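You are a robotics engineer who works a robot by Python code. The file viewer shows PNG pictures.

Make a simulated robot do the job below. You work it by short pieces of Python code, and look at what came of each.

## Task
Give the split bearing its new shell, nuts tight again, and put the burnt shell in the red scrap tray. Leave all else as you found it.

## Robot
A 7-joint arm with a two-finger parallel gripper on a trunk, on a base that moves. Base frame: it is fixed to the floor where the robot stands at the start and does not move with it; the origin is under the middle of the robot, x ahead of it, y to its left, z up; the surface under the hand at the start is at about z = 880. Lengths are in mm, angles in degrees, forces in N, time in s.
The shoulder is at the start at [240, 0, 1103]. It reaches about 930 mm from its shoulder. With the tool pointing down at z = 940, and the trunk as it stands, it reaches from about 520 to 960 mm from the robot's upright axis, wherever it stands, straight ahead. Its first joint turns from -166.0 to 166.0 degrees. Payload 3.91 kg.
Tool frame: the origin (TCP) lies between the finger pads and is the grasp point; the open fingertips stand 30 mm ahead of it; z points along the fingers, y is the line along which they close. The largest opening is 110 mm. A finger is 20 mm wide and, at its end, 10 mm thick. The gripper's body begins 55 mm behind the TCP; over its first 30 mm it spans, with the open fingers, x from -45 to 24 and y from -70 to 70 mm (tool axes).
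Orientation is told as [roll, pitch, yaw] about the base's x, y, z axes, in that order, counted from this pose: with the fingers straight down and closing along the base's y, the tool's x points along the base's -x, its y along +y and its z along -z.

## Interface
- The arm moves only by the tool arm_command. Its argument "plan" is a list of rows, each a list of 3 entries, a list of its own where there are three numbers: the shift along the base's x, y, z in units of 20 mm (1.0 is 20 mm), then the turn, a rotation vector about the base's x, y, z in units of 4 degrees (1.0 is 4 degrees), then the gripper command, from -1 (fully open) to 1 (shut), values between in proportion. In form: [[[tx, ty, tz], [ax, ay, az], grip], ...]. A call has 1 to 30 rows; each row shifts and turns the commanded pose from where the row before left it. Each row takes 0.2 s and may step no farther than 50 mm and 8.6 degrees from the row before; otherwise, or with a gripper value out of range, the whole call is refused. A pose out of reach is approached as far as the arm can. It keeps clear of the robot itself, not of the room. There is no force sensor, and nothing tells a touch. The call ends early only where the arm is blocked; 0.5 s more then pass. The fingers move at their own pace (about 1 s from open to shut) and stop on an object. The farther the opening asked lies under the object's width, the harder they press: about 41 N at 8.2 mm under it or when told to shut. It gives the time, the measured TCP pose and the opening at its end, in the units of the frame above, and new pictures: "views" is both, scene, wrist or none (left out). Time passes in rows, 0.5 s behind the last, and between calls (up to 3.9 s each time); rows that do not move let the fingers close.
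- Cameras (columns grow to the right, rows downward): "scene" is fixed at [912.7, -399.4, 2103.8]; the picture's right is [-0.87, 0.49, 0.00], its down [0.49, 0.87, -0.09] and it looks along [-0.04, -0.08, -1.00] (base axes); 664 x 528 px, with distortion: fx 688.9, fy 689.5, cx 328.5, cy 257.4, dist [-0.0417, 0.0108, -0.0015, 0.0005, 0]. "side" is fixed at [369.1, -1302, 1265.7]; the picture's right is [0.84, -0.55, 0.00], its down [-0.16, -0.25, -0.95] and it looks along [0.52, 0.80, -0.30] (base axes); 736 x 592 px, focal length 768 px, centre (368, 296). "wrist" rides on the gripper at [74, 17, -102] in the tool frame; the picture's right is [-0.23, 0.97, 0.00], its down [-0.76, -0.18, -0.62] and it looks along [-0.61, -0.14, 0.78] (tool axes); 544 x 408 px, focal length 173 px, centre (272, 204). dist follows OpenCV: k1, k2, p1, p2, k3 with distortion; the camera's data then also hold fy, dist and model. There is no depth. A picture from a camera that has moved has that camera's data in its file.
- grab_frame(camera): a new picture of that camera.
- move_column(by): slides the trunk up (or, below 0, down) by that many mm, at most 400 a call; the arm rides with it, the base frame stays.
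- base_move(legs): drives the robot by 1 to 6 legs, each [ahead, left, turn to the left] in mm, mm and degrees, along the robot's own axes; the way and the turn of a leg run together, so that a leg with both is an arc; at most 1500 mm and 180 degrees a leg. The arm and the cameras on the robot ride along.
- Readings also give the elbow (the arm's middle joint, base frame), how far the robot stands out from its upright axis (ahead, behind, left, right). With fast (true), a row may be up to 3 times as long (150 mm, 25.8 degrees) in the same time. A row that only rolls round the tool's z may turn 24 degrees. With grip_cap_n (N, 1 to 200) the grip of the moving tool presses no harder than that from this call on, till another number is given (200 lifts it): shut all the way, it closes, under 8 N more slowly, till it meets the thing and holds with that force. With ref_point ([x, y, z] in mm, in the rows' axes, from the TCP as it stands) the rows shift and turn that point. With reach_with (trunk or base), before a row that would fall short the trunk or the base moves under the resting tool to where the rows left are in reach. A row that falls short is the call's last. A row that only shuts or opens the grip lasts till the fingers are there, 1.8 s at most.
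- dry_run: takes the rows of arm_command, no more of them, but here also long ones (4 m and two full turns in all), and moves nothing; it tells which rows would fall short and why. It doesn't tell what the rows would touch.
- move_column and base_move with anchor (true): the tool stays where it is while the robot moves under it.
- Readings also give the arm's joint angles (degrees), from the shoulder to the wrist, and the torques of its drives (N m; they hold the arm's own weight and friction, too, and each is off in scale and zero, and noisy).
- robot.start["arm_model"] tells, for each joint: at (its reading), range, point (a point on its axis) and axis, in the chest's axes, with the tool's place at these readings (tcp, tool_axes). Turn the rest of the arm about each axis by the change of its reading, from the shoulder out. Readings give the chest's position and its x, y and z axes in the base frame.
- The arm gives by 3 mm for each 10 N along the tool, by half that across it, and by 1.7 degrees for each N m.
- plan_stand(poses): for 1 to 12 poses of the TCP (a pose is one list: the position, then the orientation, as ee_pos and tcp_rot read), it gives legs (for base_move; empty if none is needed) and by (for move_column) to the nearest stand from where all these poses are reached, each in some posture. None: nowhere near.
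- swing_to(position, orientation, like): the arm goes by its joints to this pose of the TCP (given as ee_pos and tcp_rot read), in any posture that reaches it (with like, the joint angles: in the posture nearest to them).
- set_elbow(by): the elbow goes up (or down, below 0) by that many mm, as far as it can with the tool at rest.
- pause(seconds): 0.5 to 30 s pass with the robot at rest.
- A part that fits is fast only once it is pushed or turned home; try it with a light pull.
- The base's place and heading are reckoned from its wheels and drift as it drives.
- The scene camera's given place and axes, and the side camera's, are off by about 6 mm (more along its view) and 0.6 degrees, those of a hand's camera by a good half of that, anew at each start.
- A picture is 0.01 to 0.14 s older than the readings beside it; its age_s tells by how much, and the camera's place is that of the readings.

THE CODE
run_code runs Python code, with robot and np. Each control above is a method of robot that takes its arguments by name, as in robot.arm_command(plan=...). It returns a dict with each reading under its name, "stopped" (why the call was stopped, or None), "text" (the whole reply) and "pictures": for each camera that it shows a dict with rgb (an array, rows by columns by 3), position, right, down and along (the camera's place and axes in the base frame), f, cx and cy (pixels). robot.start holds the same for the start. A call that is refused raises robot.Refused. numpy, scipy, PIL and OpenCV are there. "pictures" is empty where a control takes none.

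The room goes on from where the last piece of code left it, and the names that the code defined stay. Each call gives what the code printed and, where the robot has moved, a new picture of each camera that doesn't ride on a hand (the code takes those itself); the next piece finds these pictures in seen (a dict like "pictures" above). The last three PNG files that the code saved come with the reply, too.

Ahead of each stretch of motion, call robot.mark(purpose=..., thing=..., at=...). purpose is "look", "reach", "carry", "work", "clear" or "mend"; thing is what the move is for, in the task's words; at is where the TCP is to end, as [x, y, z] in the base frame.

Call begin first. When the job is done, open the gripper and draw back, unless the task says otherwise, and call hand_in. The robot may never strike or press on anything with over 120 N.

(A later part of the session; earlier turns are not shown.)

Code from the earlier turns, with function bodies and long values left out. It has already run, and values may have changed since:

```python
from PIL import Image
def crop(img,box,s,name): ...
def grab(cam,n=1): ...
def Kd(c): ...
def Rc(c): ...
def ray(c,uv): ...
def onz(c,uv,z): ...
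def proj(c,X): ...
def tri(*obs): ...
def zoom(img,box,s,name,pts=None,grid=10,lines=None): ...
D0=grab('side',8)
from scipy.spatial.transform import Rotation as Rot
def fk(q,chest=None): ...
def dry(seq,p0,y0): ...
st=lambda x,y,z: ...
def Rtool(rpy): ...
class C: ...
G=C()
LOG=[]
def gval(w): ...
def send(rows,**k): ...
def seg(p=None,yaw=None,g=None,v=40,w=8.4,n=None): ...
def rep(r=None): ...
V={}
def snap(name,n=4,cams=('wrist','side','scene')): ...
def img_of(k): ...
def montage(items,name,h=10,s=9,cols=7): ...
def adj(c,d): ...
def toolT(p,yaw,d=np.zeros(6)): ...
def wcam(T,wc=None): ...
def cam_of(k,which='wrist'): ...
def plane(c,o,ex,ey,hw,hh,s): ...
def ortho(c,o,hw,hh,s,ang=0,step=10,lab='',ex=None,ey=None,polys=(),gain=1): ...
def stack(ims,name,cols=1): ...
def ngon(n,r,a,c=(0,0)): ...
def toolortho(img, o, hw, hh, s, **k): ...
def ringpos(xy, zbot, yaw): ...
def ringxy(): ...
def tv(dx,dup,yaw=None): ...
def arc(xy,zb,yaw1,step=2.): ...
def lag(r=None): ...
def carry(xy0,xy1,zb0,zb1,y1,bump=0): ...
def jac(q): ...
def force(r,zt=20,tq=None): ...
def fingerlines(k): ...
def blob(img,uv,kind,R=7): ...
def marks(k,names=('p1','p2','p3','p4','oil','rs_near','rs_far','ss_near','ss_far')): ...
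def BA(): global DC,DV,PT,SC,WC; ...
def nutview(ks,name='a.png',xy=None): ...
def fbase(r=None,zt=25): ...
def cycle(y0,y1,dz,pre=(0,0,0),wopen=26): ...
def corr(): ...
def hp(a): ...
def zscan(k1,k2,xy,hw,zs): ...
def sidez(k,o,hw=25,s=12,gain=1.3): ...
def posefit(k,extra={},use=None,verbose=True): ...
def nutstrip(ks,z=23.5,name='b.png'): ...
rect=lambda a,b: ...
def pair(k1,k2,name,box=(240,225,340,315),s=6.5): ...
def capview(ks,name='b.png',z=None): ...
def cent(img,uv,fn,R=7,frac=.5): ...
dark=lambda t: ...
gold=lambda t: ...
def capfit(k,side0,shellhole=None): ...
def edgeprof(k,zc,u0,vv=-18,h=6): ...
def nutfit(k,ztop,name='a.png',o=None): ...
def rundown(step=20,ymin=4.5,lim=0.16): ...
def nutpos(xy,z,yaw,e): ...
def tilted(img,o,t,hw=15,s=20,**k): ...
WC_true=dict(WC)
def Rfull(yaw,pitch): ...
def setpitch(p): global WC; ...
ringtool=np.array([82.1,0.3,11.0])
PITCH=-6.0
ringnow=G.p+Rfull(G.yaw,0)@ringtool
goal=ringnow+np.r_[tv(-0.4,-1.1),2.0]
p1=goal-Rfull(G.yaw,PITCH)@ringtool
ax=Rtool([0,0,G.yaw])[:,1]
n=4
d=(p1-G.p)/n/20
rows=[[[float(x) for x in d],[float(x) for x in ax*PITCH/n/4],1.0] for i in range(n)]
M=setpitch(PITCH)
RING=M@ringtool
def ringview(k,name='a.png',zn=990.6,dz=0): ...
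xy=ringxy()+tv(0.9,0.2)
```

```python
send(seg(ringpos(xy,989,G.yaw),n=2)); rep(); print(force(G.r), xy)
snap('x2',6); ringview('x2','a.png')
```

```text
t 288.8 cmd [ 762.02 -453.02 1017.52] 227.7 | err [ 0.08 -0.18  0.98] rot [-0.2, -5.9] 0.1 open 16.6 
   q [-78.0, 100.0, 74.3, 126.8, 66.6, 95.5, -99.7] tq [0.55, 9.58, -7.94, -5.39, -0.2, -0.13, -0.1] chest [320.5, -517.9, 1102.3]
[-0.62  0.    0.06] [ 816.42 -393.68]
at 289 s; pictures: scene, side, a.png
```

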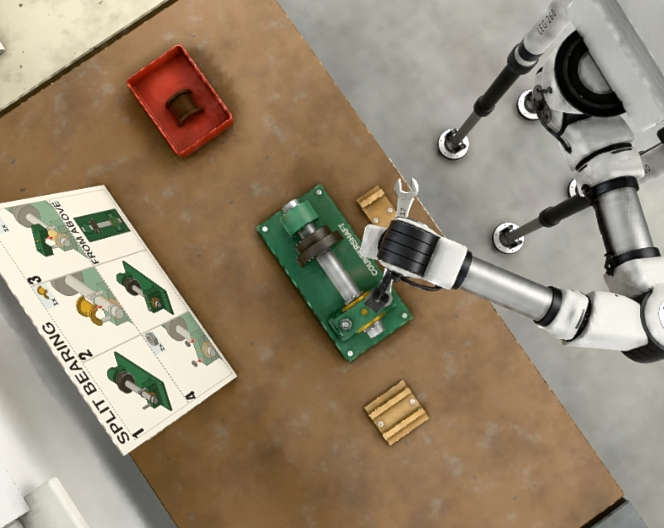

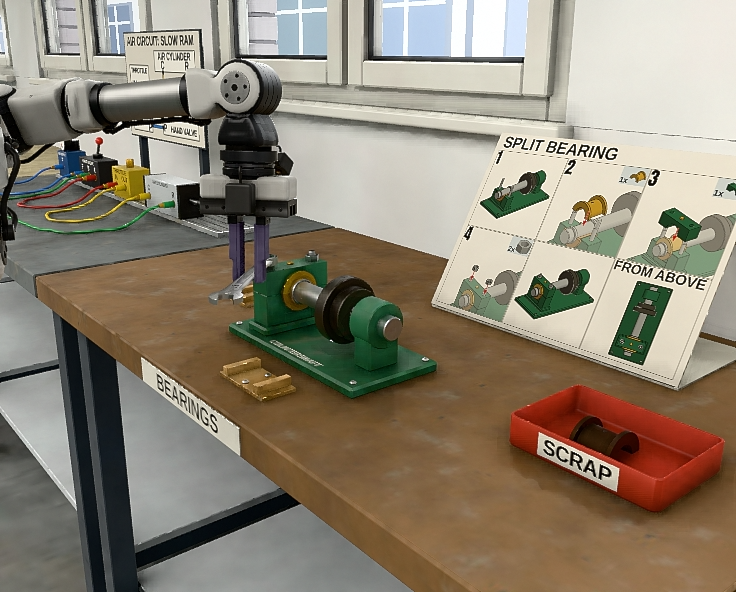

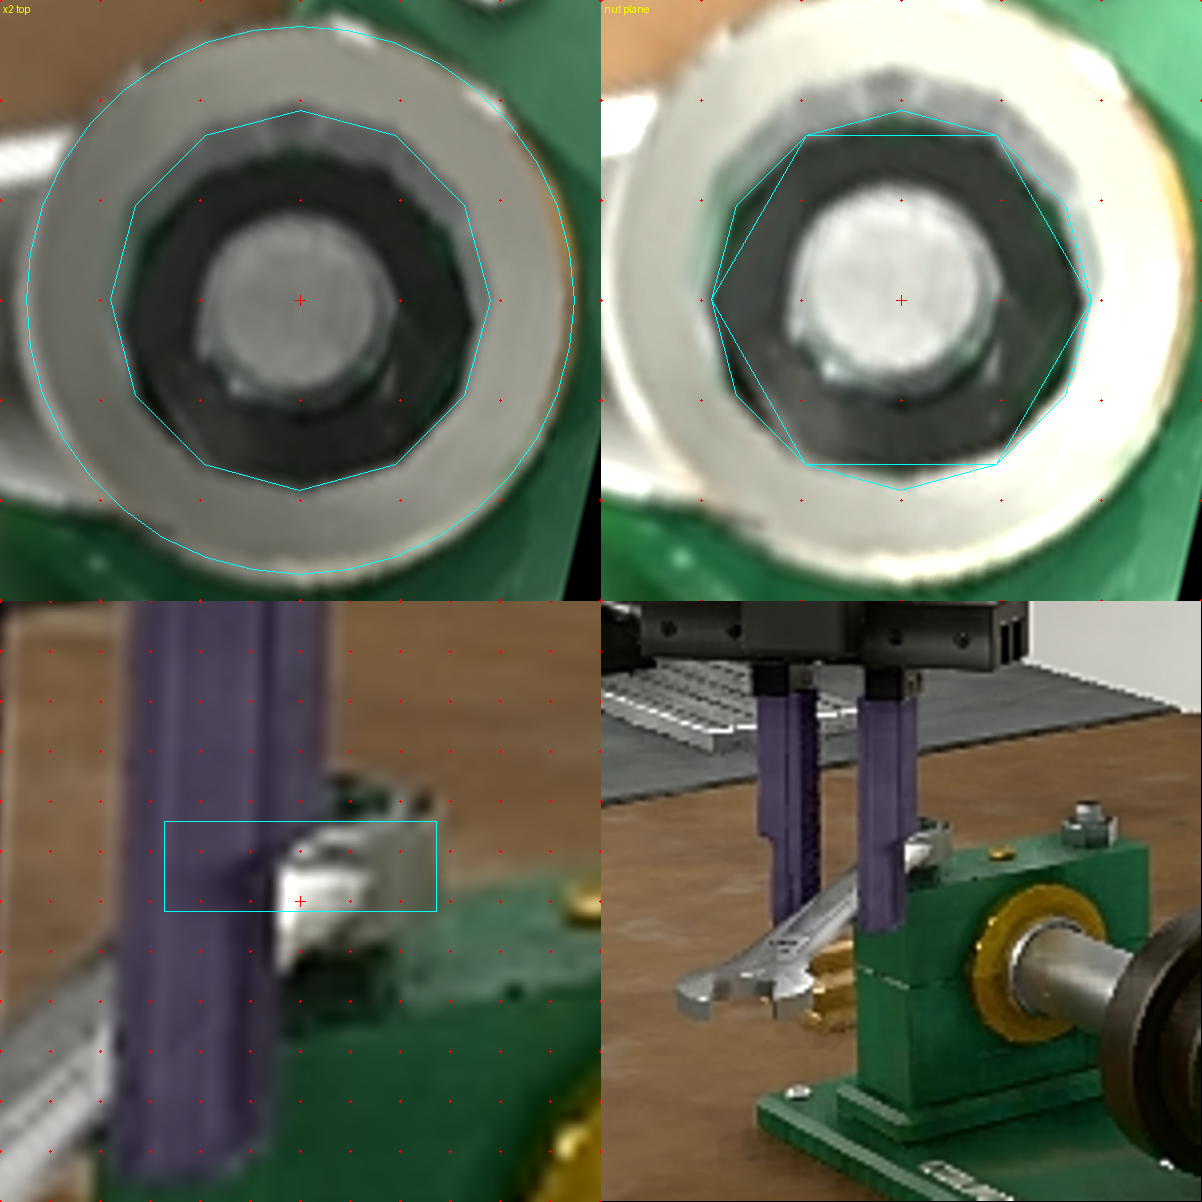

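```python
xy=xy+tv(-0.3,0)
send(seg(ringpos(xy,985,G.yaw),n=2)); rep(); print(force(G.r), xy)
snap('x3',6); ringview('x3','a.png')
```

```text
t 289.5 cmd [ 761.82 -453.24 1013.52] 227.7 | err [-0.52 -0.16 -0.12] rot [-0.2, -5.9] 0.1 open 16.6 
   q [-78.0, 99.7, 74.9, 127.1, 67.2, 95.2, -99.8] tq [0.13, 9.54, -8.03, -5.5, -0.21, -0.2, -0.03] chest [320.5, -517.9, 1102.3]
[-0.69  0.34 -0.01] [ 816.22 -393.91]
at 290 s; pictures: scene, side, a.png
```

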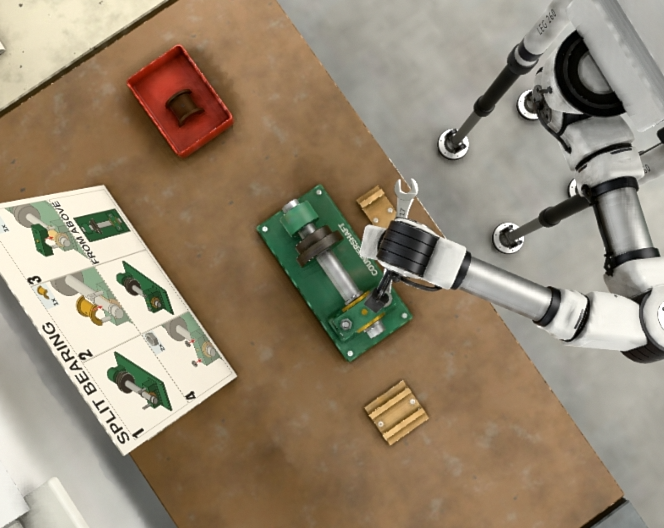

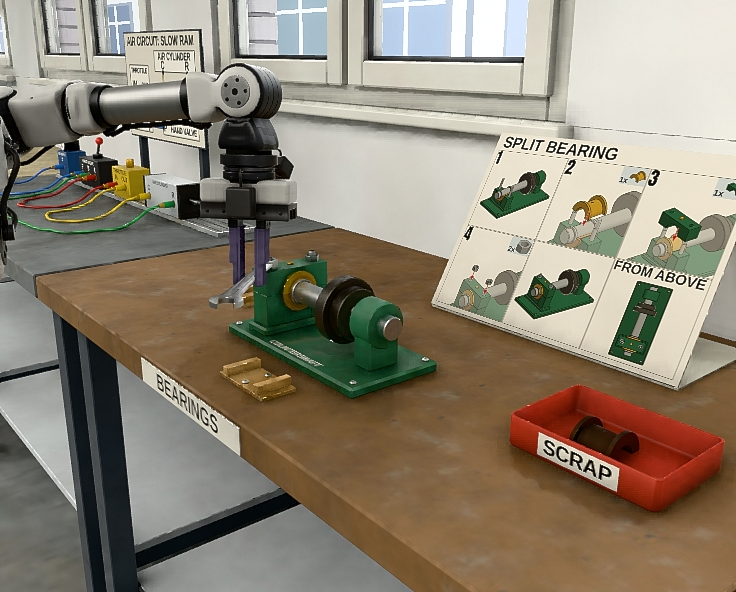

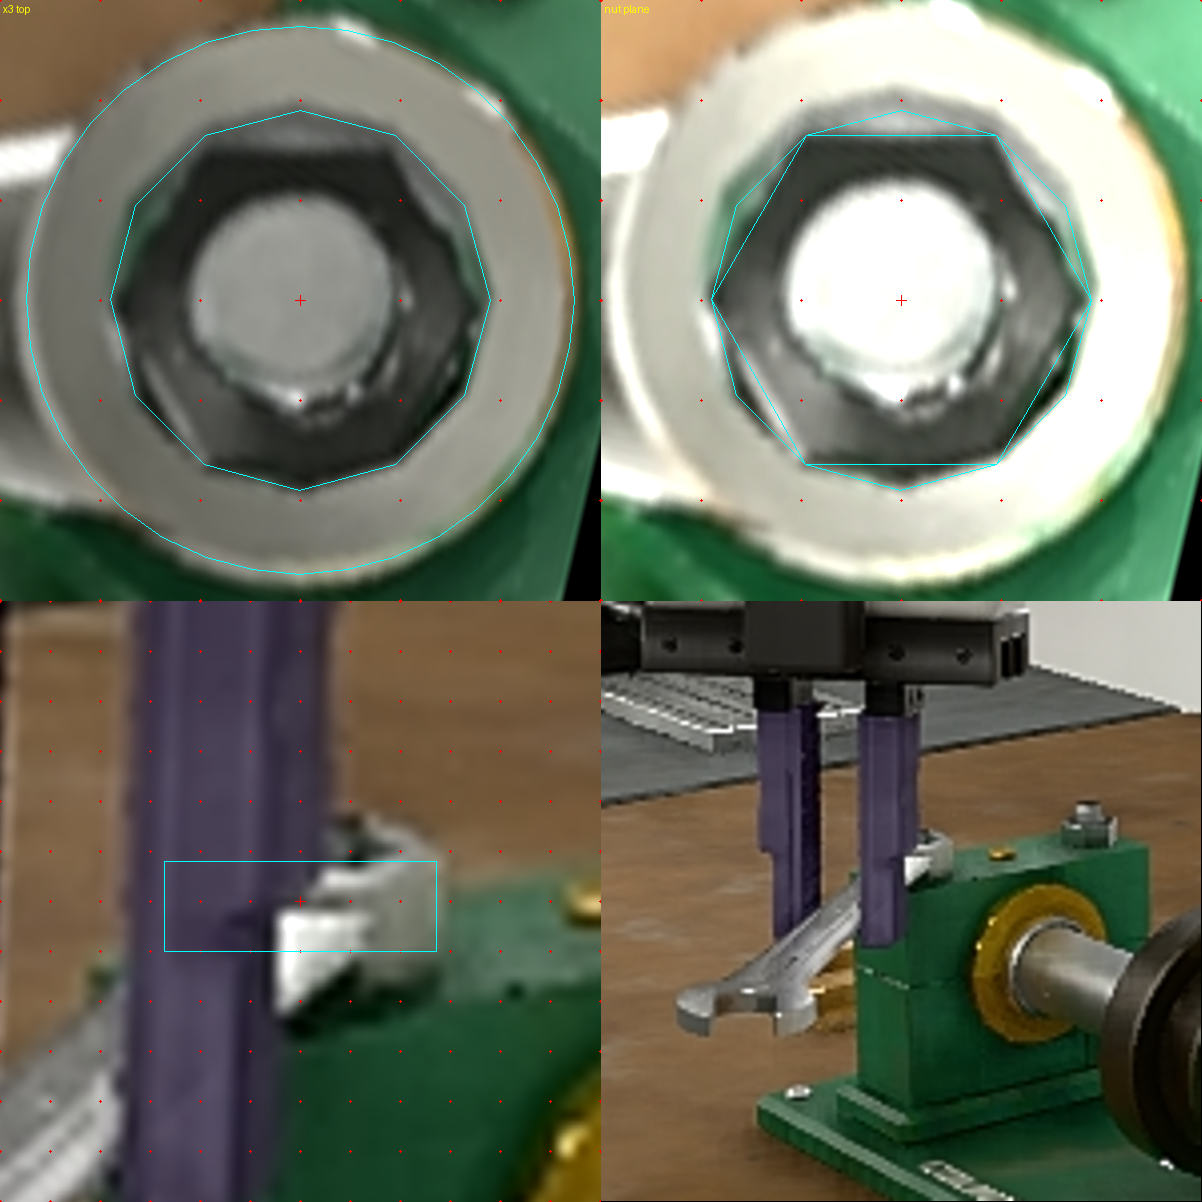

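```python
robot.mark(purpose='work',thing='tighten the near nut with the spanner',at=[float(x) for x in ringpos(xy,985,200)])
TL=[]
def tq(r=None):
    f=force(r or G.r); return f, f[1]*0.0805, f[2]
y0=G.yaw
for i in range(5):
    send(arc(xy,985,G.yaw-4,2.))
    f=force(G.r); TL.append((G.yaw,f)); 
    print(round(G.yaw,1),f,'err',np.array(G.r['ee_pos'])-G.p,G.r['tcp_rot'][:2],round((G.r['tcp_rot'][2]-G.yaw+180)%360-180,1),G.r['opening'],G.r['joint torques'])
    if abs(f[1])*0.0805+abs(f[2])>1.3: break
snap('x4',6); ringview('x4','a.png')
```

```text
223.7 [-1.68 -1.25 -0.17] err [0.09 0.01 0.58] [-0.1, -5.9] 0.2 16.6 [-0.17, 10.11, -7.79, -5.04, -0.49, 0.16, 0.13]
219.7 [-2.69 -5.41 -0.36] err [ 1.91 -0.4   1.28] [0.4, -5.8] 0.6 16.6 [-0.37, 10.27, -8.32, -3.84, -0.76, 1.13, 0.32]
215.7 [-1.93 -6.43 -0.35] err [ 0.23 -1.66  0.78] [0.3, -5.8] 0.6 16.6 [-1.99, 9.66, -7.2, -5.11, -0.49, 1.4, 0.31]
211.7 [-1.82 -6.42 -0.43] err [ 1.23 -1.85  1.28] [0.3, -5.8] 0.6 16.6 [-1.33, 9.94, -7.77, -6.14, -0.33, 1.43, 0.39]
207.7 [-3.26 -5.94 -0.55] err [ 2.9  -1.74  0.08] [0.3, -5.7] 1.1 16.6 [-0.94, 10.56, -7.16, -5.18, -0.58, 1.41, 0.51]
at 294 s; pictures: scene, side, a.png
```

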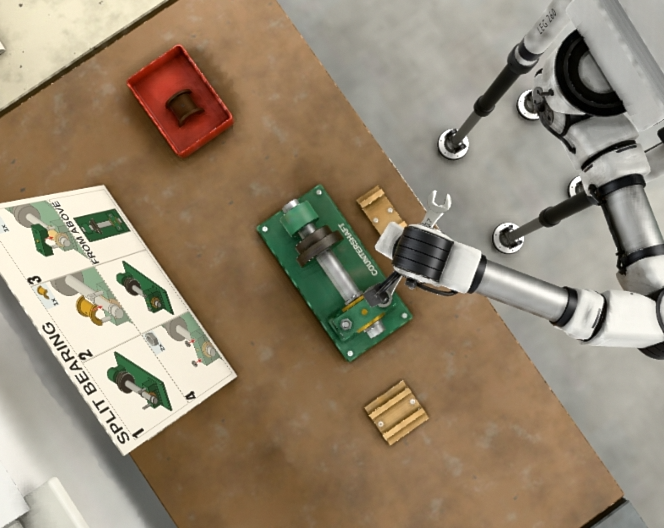

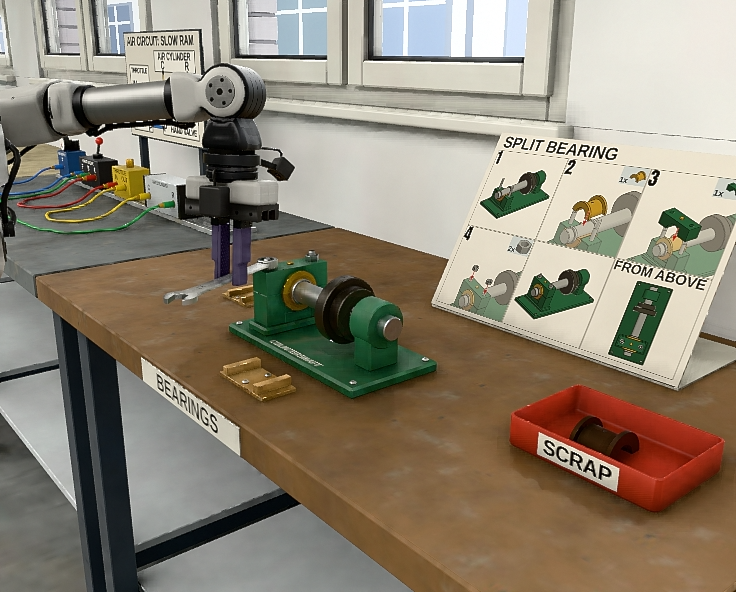

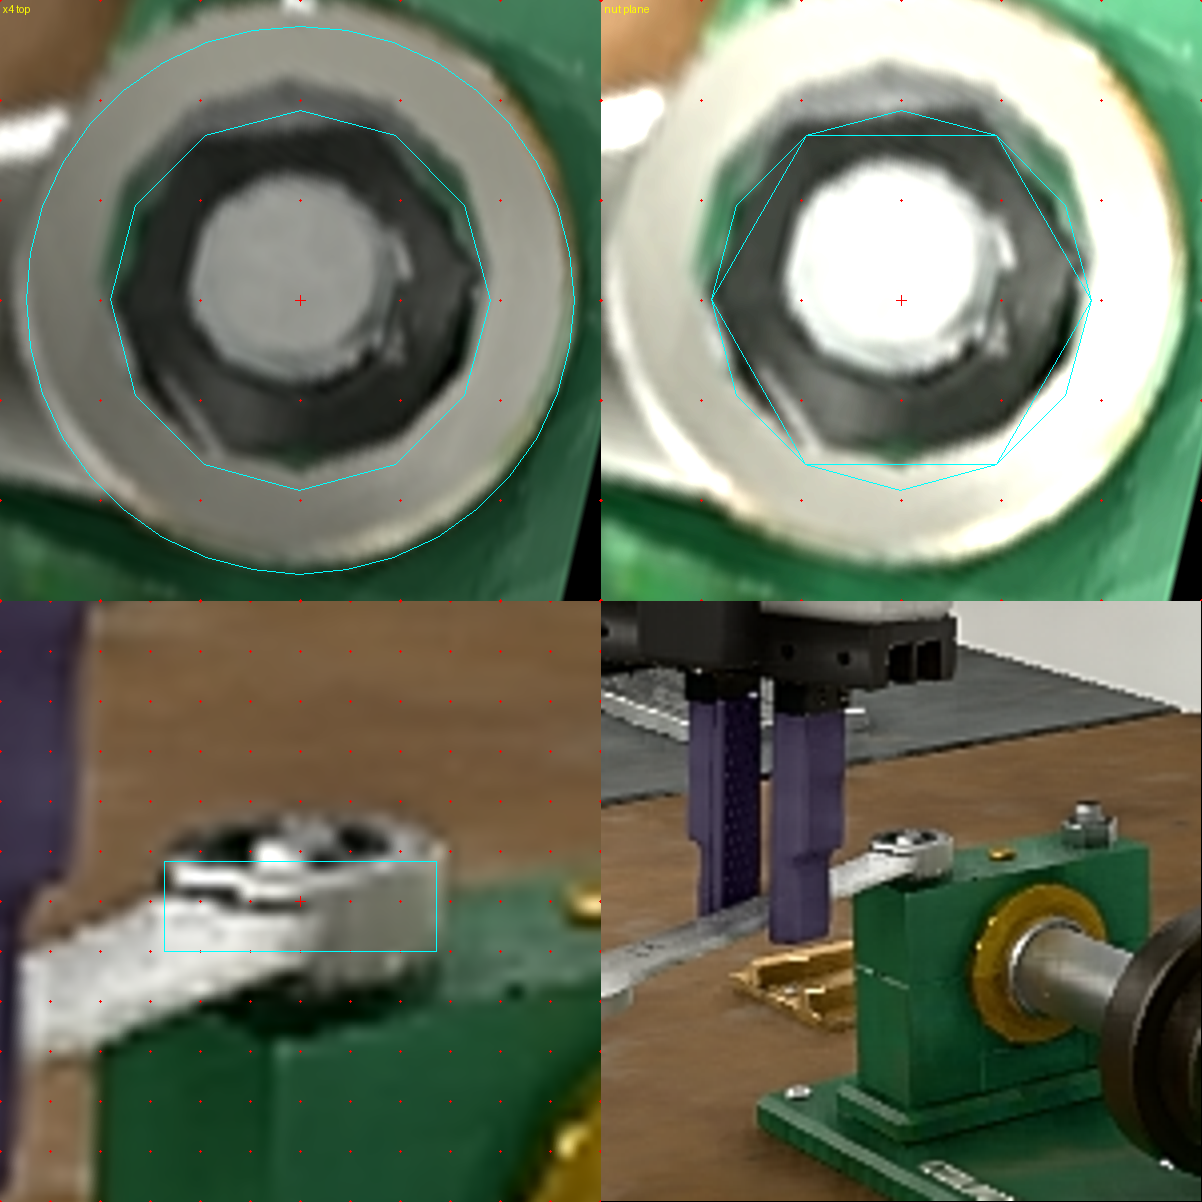

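```python
robot.mark(purpose='work',thing='tighten the near nut with the spanner',at=[float(x) for x in ringpos(xy,985,178)])
def tighten(steps,d,lim,zb=985):
    for i in range(steps):
        send(arc(xy,zb,G.yaw-d,2.5))
        f=force(G.r); TL.append((G.yaw,f)); T=-(f[1]*0.0805+f[2])
        print(round(G.yaw,1),'T %.2f'%T,f,'err',np.array(G.r['ee_pos'])-G.p,G.r['tcp_rot'][:2],round((G.r['tcp_rot'][2]-G.yaw+180)%360-180,1),G.r['opening'],G.r['joint torques'])
        if T>lim or G.r['stopped']: break
tighten(6,5,1.9)
snap('x5',6); ringview('x5','a.png')
```

```text
202.7 T 1.16 [-2.54 -7.   -0.59] err [ 1.06 -3.51 -0.22] [0.3, -5.9] 1.3 16.7 [-1.74, 9.73, -7.64, -4.34, -0.24, 1.63, 0.55]
197.7 T 1.26 [-1.01 -9.06 -0.53] err [ 1.46 -3.2  -1.02] [0.2, -5.9] 1.3 16.7 [-2.27, 10.98, -7.8, -6.8, 0.5, 1.91, 0.49]
192.7 T 1.50 [  0.15 -10.83  -0.62] err [-0.02 -3.29 -0.62] [0.3, -5.9] 1.2 16.7 [-3.17, 10.59, -8.03, -8.58, 1.09, 2.07, 0.58]
187.7 T 1.70 [ -1.26 -11.82  -0.74] err [ 0.2  -3.91  0.18] [0.6, -6.0] 1.6 16.7 [-2.28, 11.64, -8.15, -8.22, 1.12, 2.32, 0.7]
182.7 T 1.80 [ -0.57 -13.44  -0.71] err [ 0.81 -4.8   0.28] [0.5, -5.9] 1.6 17.0 [-3.61, 10.67, -6.83, -9.1, 1.78, 2.32, 0.67]
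177.7 T 2.04 [  1.28 -14.57  -0.87] err [-0.79 -4.02 -1.52] [0.4, -6.0] 1.4 17.0 [-2.65, 11.35, -7.96, -10.44, 2.45, 1.99, 0.82]
at 298 s; pictures: scene, side, a.png
```

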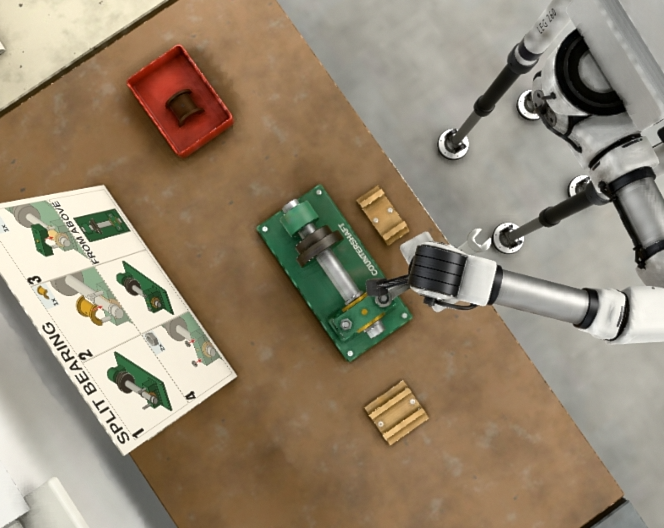

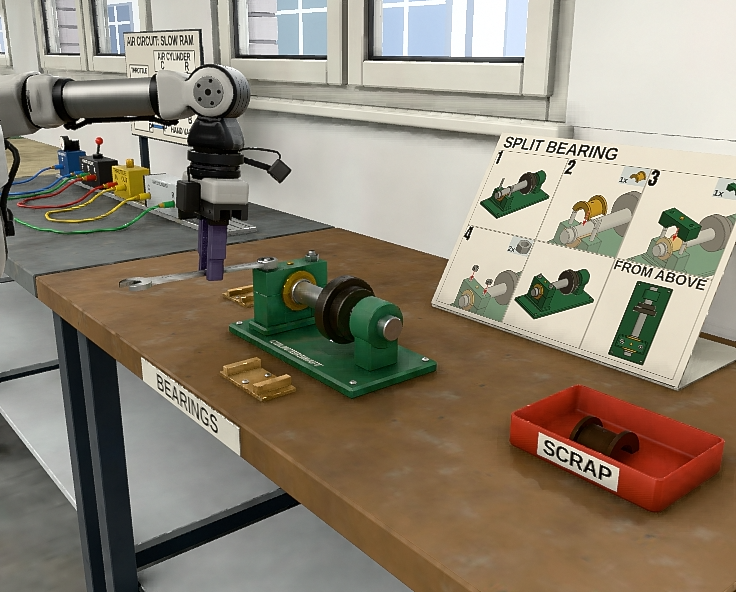

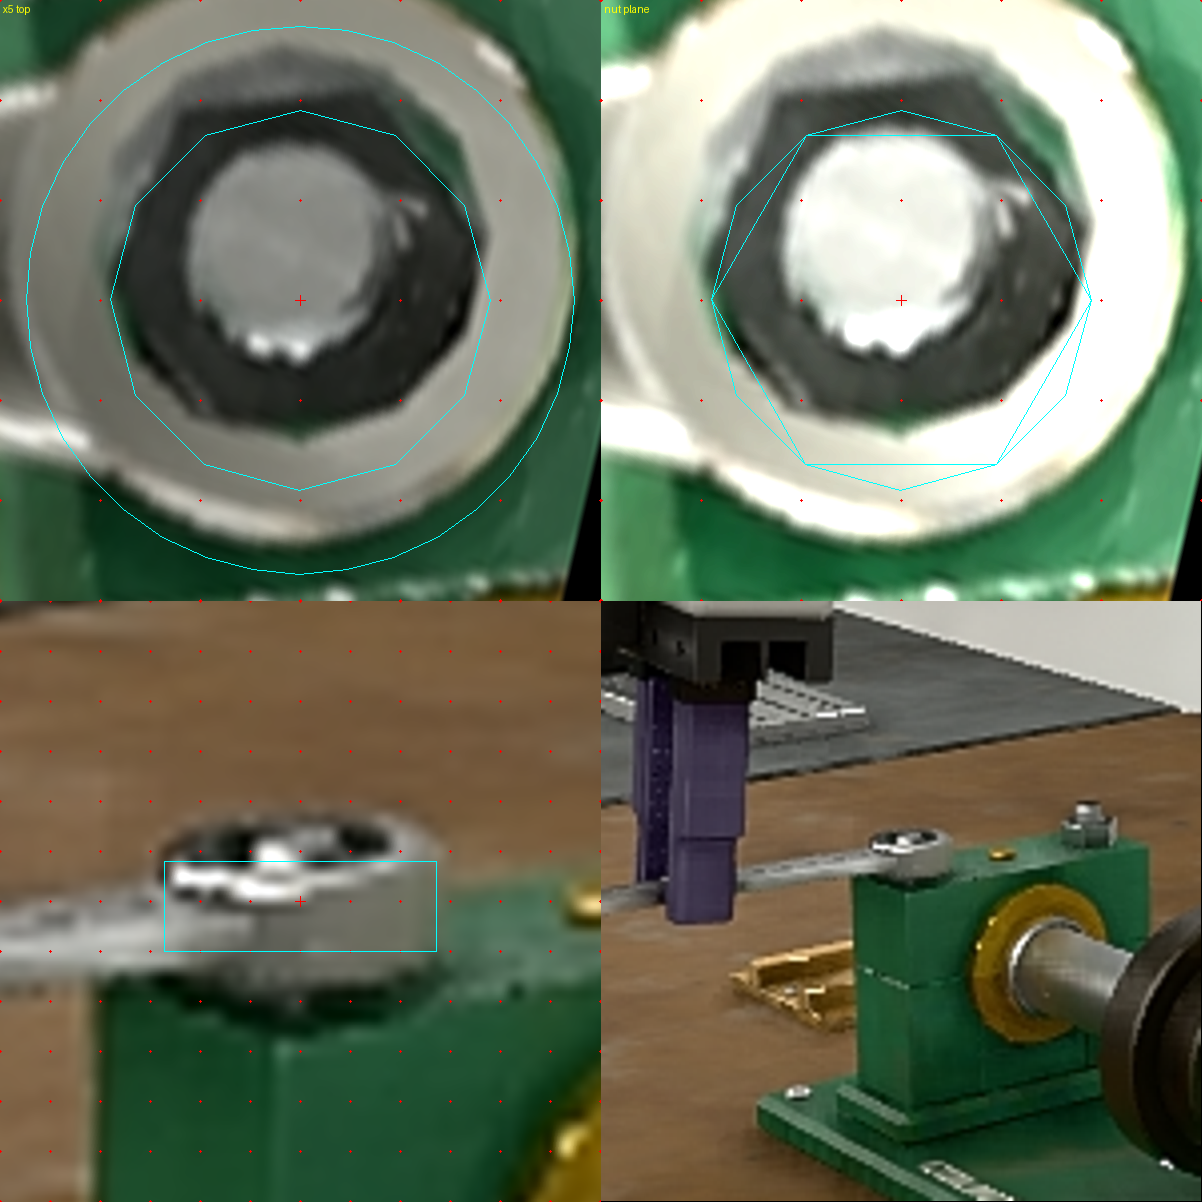

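```python
for i,l in enumerate(LOG[:34]):
    r=l['r']
    try: f=force(r)
    except Exception as e: f=None
    print(i,r['time'],l['p'],round(l['yaw'],1),l['g'],r['opening'],f,r['tcp_rot'])
print(list(V.keys()))
```

```text
0 7.1 [ 785. -400. 1085.] 92 70 69.8 [-0.1   0.51  0.  ] [-0.2, 0.0, 92.0]
1 9.7 [ 765. -455. 1055.] 184 50 50.1 [-0.35  0.8  -0.04] [0.0, -0.1, -176.2]
2 12.3 [ 740. -511.  985.] 275 42 42.1 [ 0.02 -0.55 -0.02] [-0.1, 0.1, -85.2]
3 13.5 [ 733.4 -510.8  920. ] 275.2 34 34.2 [-0.24 -0.16  0.04] [-0.1, 0.1, -85.2]
4 14.3 [ 733.4 -510.8  920. ] 275.2 0 16.9 [ 0.08  0.11 -0.01] [-0.1, 0.0, -84.7]
5 17.8 [ 734.17 -400.32 1025.  ] 184.5 0 16.9 [-0.12 -0.02  0.06] [0.2, 0.0, -175.6]
6 19.5 [ 733.24 -400.59 1013.  ] 184.5 0 16.9 [0.27 0.01 0.04] [0.1, 0.0, -175.5]
7 21.0 [ 734.86 -411.92 1010.  ] 192.5 0 16.9 [-1.24  0.91  0.01] [0.2, 0.3, -168.1]
8 22.2 [ 742.73 -433.34 1010.  ] 208.5 0 16.9 [-2.55 -0.81  0.02] [-0.1, 0.2, -151.7]
9 23.8 [ 779.28 -468.45 1010.  ] 244.5 0 16.9 [-0.1  -2.66  0.2 ] [0.0, 0.1, -115.8]
10 24.9 [ 779.28 -468.45 1035.  ] 244.5 0 16.9 [ 0.17  0.04 -0.09] [0.0, -0.1, -115.6]
11 30.0 [ 925.16 -313.94 1025.  ] 64.5 0 16.9 [ 0.03 -0.22  0.05] [-0.2, 0.1, 64.4]
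12 31.3 [ 925.69 -313.53 1010.  ] 64.5 0 16.9 [-0.14  0.94 -0.05] [-0.2, 0.1, 64.4]
13 31.9 [ 923.1  -312.33 1010.  ] 66.5 0 16.9 [ 0.71  0.67 -0.02] [0.3, 0.1, 66.4]
14 32.6 [ 920.46 -311.22 1010.  ] 68.5 0 16.9 [ 2.79  2.1  -0.02] [-0.1, -0.5, 68.2]
15 33.0 [ 917.11 -309.96 1010.  ] 71.0 0 16.9 [ 3.58  2.48 -0.07] [0.0, -0.1, 70.8]
16 33.8 [ 911.65 -308.25 1010.  ] 75.0 0 16.9 [ 2.59  2.93 -0.14] [0.0, -0.3, 74.8]
17 36.0 [ 843.91 -319.47 1010.  ] 124.5 0 16.9 [ 3.77  1.46 -0.09] [0.0, 0.0, 124.4]
18 41.4 [ 733.4 -510.8  925. ] 275.2 0 16.9 [-0.25 -0.46  0.03] [-0.2, 0.2, -85.4]
19 42.2 [ 733.4 -510.8  920.2] 275.2 0 16.9 [ 0.07 -0.07 -0.  ] [-0.1, 0.0, -85.2]
20 43.8 [ 733.4 -510.8  965. ] 275.2 30 29.7 [0.12 0.06 0.07] [0.0, 0.0, -85.1]
21 46.9 [ 815.8 -394.6 1034. ] 4.5 30 29.7 [ 0.01 -0.19 -0.08] [0.0, 0.2, 4.2]
22 48.0 [ 816.16 -393.73 1013.7 ] 4.5 26 25.5 [-0.29 -0.09  0.07] [0.0, 0.3, 4.2]
23 48.7 [ 816.16 -393.73 1013.7 ] 4.5 0 16.3 [0.95 1.8  0.02] [-0.1, 0.3, 4.2]
24 51.8 [ 816.16 -393.73 1013.7 ] 304.5 0 16.0 [ 2.22 -1.24 -0.01] [0.3, -0.2, -55.5]
25 58.7 [ 816.41 -393.93 1015.95] 304.5 0 16.0 [ 0.41 -0.17  0.02] [0.0, 0.0, -55.6]
26 65.2 [ 816.41 -393.93 1017.2 ] 304.5 0 16.0 [ 0.86 -0.93 -0.08] [0.2, 0.0, -55.8]
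27 72.2 [ 816.41 -393.93 1018.45] 304.5 0 16.0 [-1.34 -4.    0.04] [0.1, 0.2, -55.6]
28 78.7 [ 816.66 -393.6  1019.7 ] 304.5 0 16.0 [ 0.26 -0.36 -0.01] [0.2, 0.0, -55.8]
29 85.4 [ 816.71 -393.6  1020.95] 304.5 0 16.0 [ 0.6  -0.72 -0.02] [0.2, 0.1, -55.8]
30 92.3 [ 816.8  -393.61 1022.2 ] 304.5 0 16.0 [ 1.12 -0.59 -0.04] [0.2, 0.0, -55.5]
31 99.4 [ 816.91 -393.67 1023.45] 304.5 0 16.0 [ 0.1  -0.42 -0.1 ] [0.0, -0.3, -55.7]
32 100.0 [ 816.91 -393.67 1027.45] 304.5 0 16.0 [ 0.07 -0.96 -0.01] [-0.1, -0.4, -55.7]
33 102.9 [ 735.  -310.   914.6] 184.5 0 16.0 [ 0.6   0.08 -0.04] [0.1, 0.0, -175.6]
['v1', 'v2', 'v3', 'v4', 'v5', 'v6', 'v7', 'v8', 'v9', 'v10', 'v11', 'v12', 'v13', 'v14', 'b0', 'b1', 'b2', 'b3', 'v15', 'v16', 'v17', 'v18', 'v19', 'v20', 'a2', 'a3', 'a4', 'a5', 'a6', 'a7', 'a8', 'a9', 'n1', 'v21', 'b4', 'b5', 'b6', 'n2', 'c0', 'c1', 'c2', 'c3', 'c4', 'c5', 's0', 's1', 's2', 's3', 's4', 's5', 's6', 's7', 's8', 's9', 's10', 'c6', 'c7', 'c8', 'c9', 'c10', 'c11', 'c12', 'c13', 'n3', 'n4', 'n5', 'n6', 'n7', 'n8', 'n9', 'n10', 'n11', 'n12', 'n13', 'n14', 'n15', 'n16', 'n17', 'n18', 'n19', 'n20', 'n21', 'n22', 'n23', 'n24', 'n25', 'w0', 'w1', 'w2', 'w3', 'w4', 'x0', 'x1', 'x2', 'x3', 'x4', 'x5']
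at 298 s; pictures: none, as the robot has not moved
```

```python
robot.mark(purpose='work',thing='tighten the near nut with the spanner',at=[float(x) for x in ringpos(xy,985,166)])
tighten(3,4,2.7)
snap('x6',6); ringview('x6','a.png')
```

```text
173.7 T 2.09 [  1.05 -14.41  -0.93] err [ 0.16 -4.73 -0.62] [0.4, -6.1] 1.8 17.2 [-2.37, 11.89, -8.0, -10.2, 2.51, 1.82, 0.88]
169.7 T 2.15 [  0.17 -16.8   -0.79] err [-0.17 -5.38 -0.42] [0.7, -6.0] 1.8 17.4 [-4.52, 11.56, -8.9, -11.32, 3.03, 2.02, 0.75]
165.7 T 2.36 [ -0.38 -19.22  -0.82] err [-0.58 -7.37  0.18] [0.8, -6.0] 1.4 17.4 [-4.16, 11.74, -8.76, -11.78, 3.59, 2.11, 0.77]
at 300 s; pictures: scene, side, a.png
```

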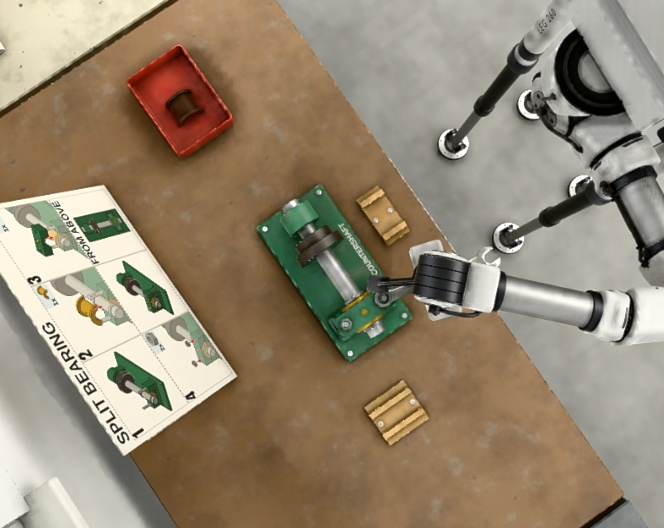

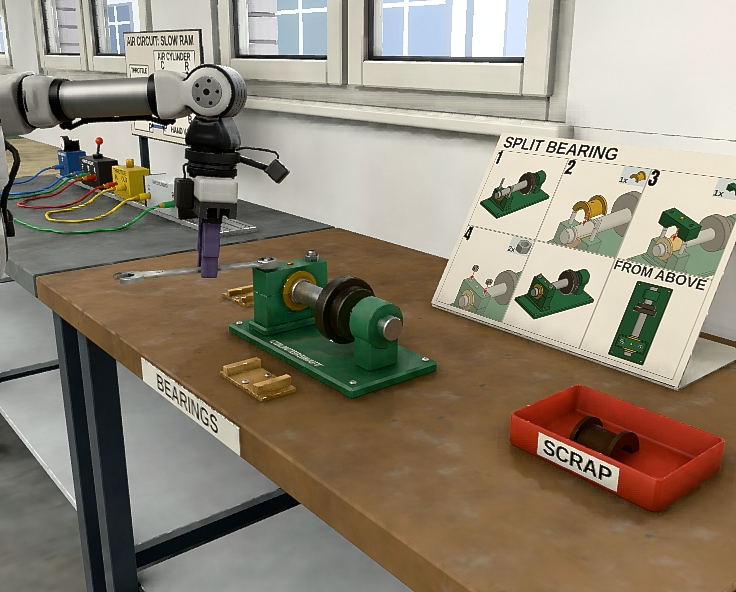

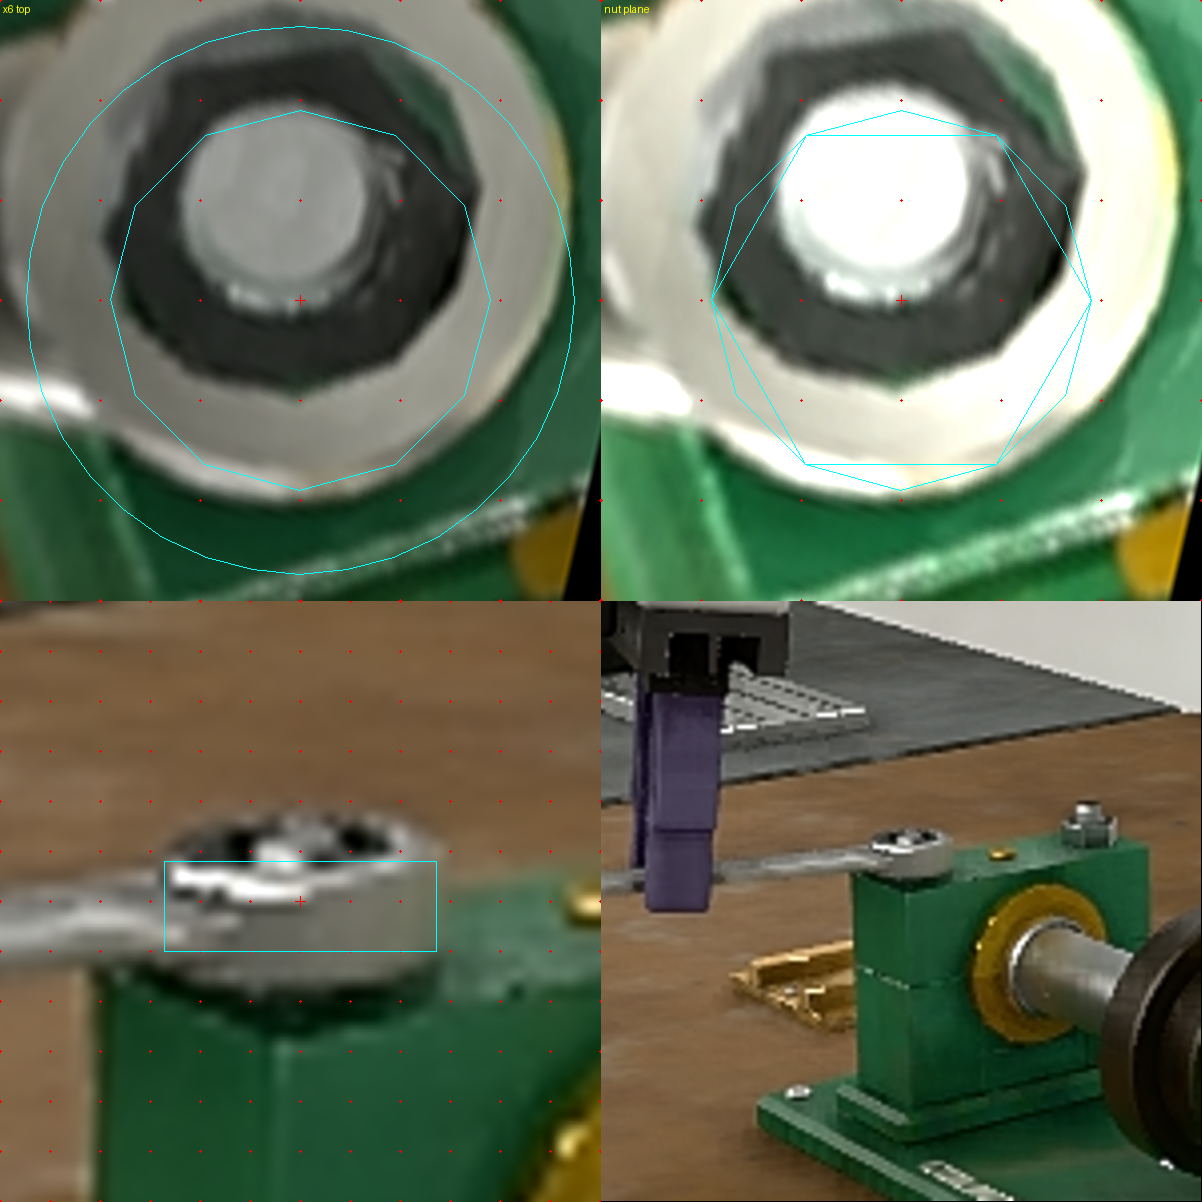

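```python
robot.mark(purpose='clear',thing='spanner off the near nut',at=[float(x) for x in ringpos(xy,1010,175.5)])
send(arc(xy,985,175.5,3.4)); rep(); print(force(G.r))
snap('x7',6); ringview('x7','a.png')
```

```text
t 301.5 cmd [ 735.99 -387.29 1013.52] 175.5 | err [ 1.11 -0.41  1.08] rot [0.2, -6.2] 0.0 open 17.0 
   q [-87.6, 103.4, 76.5, 127.7, 67.2, 96.9, -38.1] tq [1.3, 9.86, -7.65, -7.45, -0.06, -0.33, -0.03] chest [320.3, -517.5, 1101.7]
[ 0.84  0.6  -0.01]
at 301 s; pictures: scene, side, a.png
```

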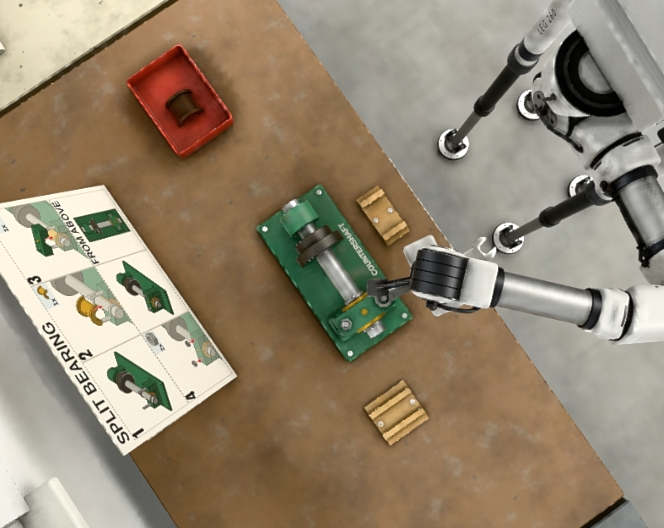

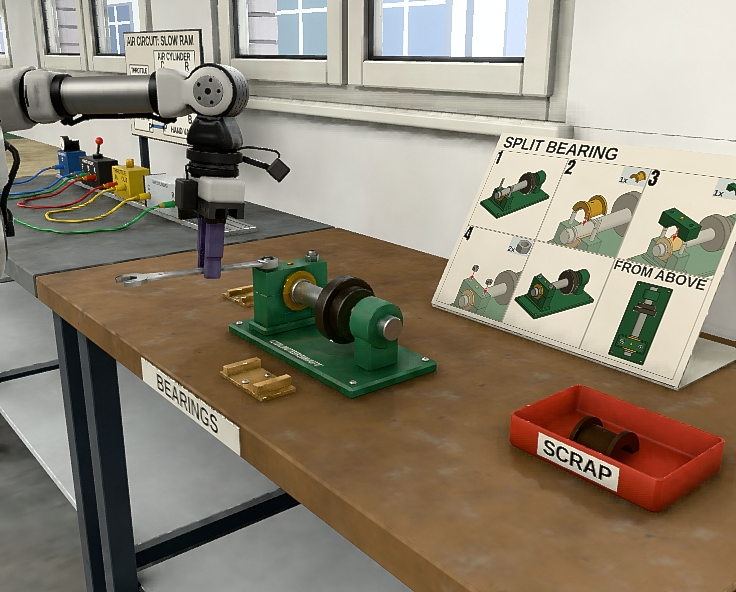

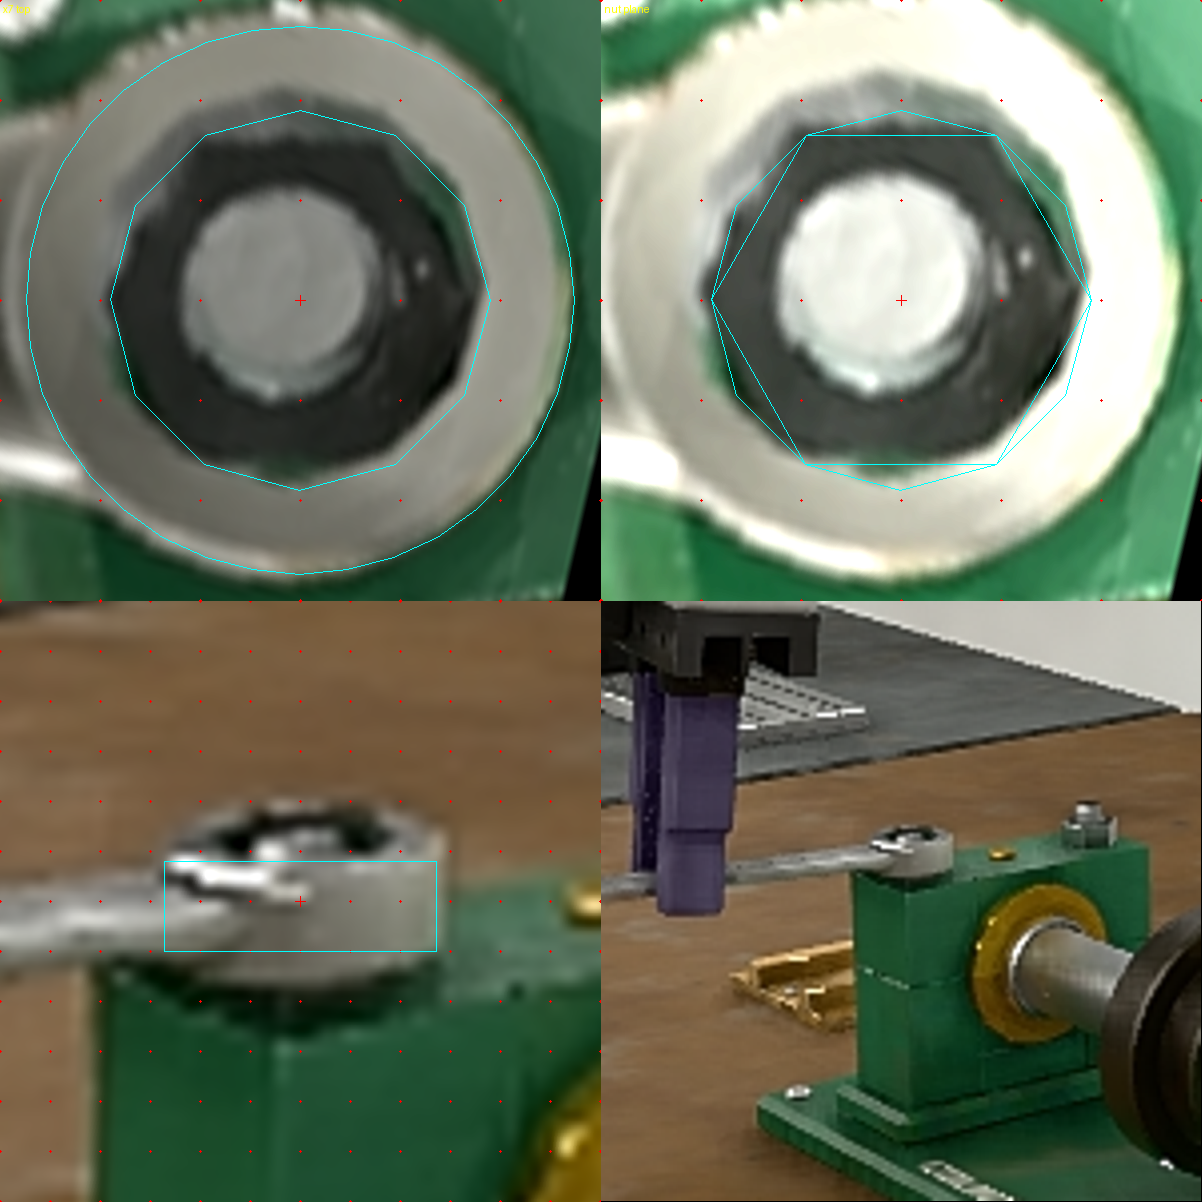

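```python
print(type(D0), D0.keys() if isinstance(D0,dict) else D0.shape)
side_now=grab('side',12)['rgb'].astype(float)
def rgbof(x): return (x['rgb'] if isinstance(x,dict) else x).astype(float)
ims=[rgbof(D0)]+[V[k]['side']['rgb'].astype(float) for k in('v1','v2','v3') if 'side' in V[k]]+[side_now]
print(len(ims))
tiles=[Image.fromarray(np.clip(i[244:270,299:325],0,255).astype('uint8')).resize((390,390),Image.BICUBIC) for i in ims]
tiles+=[Image.fromarray(np.clip(i[250:276,254:280],0,255).astype('uint8')).resize((390,390),Image.BICUBIC) for i in ims[:1]]
stack(tiles,'a.png',3)
np.set_printoptions(linewidth=200)
for i in ims: print(np.round(i[247:265,308:317].mean((1,2))))
# finger tightening log
for i,l in list(enumerate(LOG))[-48:-20]:
    r=l['r']; print(i,r['time'],l['p'],round(l['yaw'],1),l['g'],r['opening'],force(r),r['tcp_rot'])
```

```text
<class 'dict'> dict_keys(['position', 'right', 'down', 'along', 'f', 'cx', 'cy', 'age_s', 'rgb'])
5
[ 85.  88.  87.  54. 148. 156. 110. 111.  86. 158.  93.  93.  81.  73.  54.  85.  91.  69.]
[ 83.  86.  86.  51. 130. 140.  97.  98.  71. 131.  84.  83.  71.  61.  48.  75.  82.  63.]
[ 84.  87.  86.  51. 132. 144.  97. 100.  74. 138.  87.  86.  74.  65.  49.  77.  85.  63.]
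[ 84.  87.  86.  50. 122. 132.  94.  96.  71. 129.  83.  82.  70.  60.  46.  68.  77.  58.]
[ 84.  88.  87.  50. 120. 130.  92.  96.  68. 109.  67.  68.  52.  44.  32.  70.  65.  61.]
78 212.3 [ 815.96 -393.89 1018.8 ] 4.5 0 15.9 [-0.01  0.44  0.01] [-0.2, 0.1, 4.2]
79 219.0 [ 815.97 -393.93 1017.55] 4.5 0 15.9 [-1.72  2.86 -0.04] [-0.3, 0.0, 4.1]
80 225.9 [ 815.82 -394.22 1015.8 ] 4.5 0 15.9 [-3.01  2.59 -0.05] [0.0, 0.4, 4.1]
81 231.2 [ 815.55 -394.5  1015.3 ] 184.5 0 15.9 [-4.71 -0.2   0.03] [0.0, 0.3, -175.8]
82 231.8 [ 815.35 -394.3  1015.22] 164.5 0 15.9 [-2.2  -0.66  0.04] [-0.1, 0.3, 164.4]
83 232.4 [ 815.35 -394.3  1015.13] 144.5 0 15.9 [-2.47 -0.27 -0.04] [-0.1, 0.3, 144.2]
84 233.2 [ 815.35 -394.3  1015.05] 124.5 0 15.9 [-2.74  2.45 -0.03] [0.0, 0.2, 124.2]
85 233.7 [ 815.35 -394.3  1014.97] 104.5 0 15.9 [-2.12  1.63 -0.09] [-0.2, 0.2, 104.3]
86 234.3 [ 815.35 -394.3  1014.88] 84.5 0 15.9 [-2.68  1.34 -0.03] [-0.1, 0.3, 84.3]
87 234.9 [ 815.35 -394.3  1014.8 ] 64.5 0 15.9 [-3.23  2.44 -0.12] [-0.2, 0.1, 64.5]
88 235.5 [ 815.35 -394.3  1014.72] 44.5 0 16.1 [-1.34  4.02 -0.49] [-0.3, -0.1, 45.0]
89 236.5 [ 815.35 -394.3  1014.72] 44.5 27 27.3 [0.2 0.3 0. ] [-0.1, 0.0, 44.5]
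90 238.9 [ 730.8 -262.   930. ] 184.5 27 27.3 [ 0.59 -0.12  0.  ] [0.1, -0.2, -175.6]
91 240.5 [ 732.81 -262.09  912.4 ] 184.5 0 16.1 [-0.24  0.2  -0.01] [0.0, -0.2, -175.6]
92 243.1 [ 888.81 -385.51 1031.  ] 304.5 0 16.0 [-0.28  0.01 -0.06] [0.1, 0.0, -55.6]
93 244.4 [ 888.81 -385.51 1019.3 ] 304.5 0 16.2 [-2.02 -0.62  0.03] [0.1, 0.0, -55.6]
94 247.6 [ 888.33 -386.5  1016.45] 4.5 0 15.9 [-4.06 -1.13 -0.07] [-0.1, 0.1, 4.9]
95 254.5 [ 888.93 -386.32 1016.7 ] 4.5 0 15.9 [ 0.82 -0.6  -0.  ] [-0.2, -0.2, 4.3]
96 261.7 [ 888.97 -386.28 1015.45] 4.5 0 15.9 [ 1.02  0.46 -0.05] [-0.1, 0.2, 4.5]
97 268.6 [ 889.37 -386.28 1016.8 ] 4.5 0 15.9 [ 0.99  0.9  -0.04] [-0.2, 0.1, 4.6]
98 274.7 [ 889.42 -386.32 1014.97] 104.5 0 15.9 [-4.56  2.61 -0.02] [-0.1, 0.3, 104.8]
99 275.4 [ 889.42 -386.32 1014.89] 84.5 0 15.9 [-3.43  3.99 -0.05] [-0.2, 0.1, 84.5]
100 276.0 [ 889.42 -386.32 1014.8 ] 64.5 0 15.9 [-2.03  2.53 -0.08] [0.0, 0.2, 64.8]
101 276.7 [ 889.42 -386.32 1014.72] 44.5 0 16.2 [-2.17  4.14 -0.4 ] [-0.5, 0.2, 45.4]
102 277.3 [ 889.42 -386.32 1014.72] 44.5 30 30.2 [ 0.6  -0.59 -0.05] [-0.1, 0.0, 44.6]
103 280.5 [ 733.4 -510.8  945. ] 275.2 34 34.3 [-0.22 -0.23 -0.06] [-0.1, 0.1, -84.7]
104 282.1 [ 733.31 -512.01  920.  ] 275.2 0 16.6 [ 0.17 -0.5  -0.09] [0.1, 0.1, -84.9]
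105 284.5 [ 759.62 -454.16 1025.  ] 227 0 16.6 [ 0.09  0.11 -0.04] [-0.1, -0.1, -133.2]
at 301 s; pictures: a.png
```

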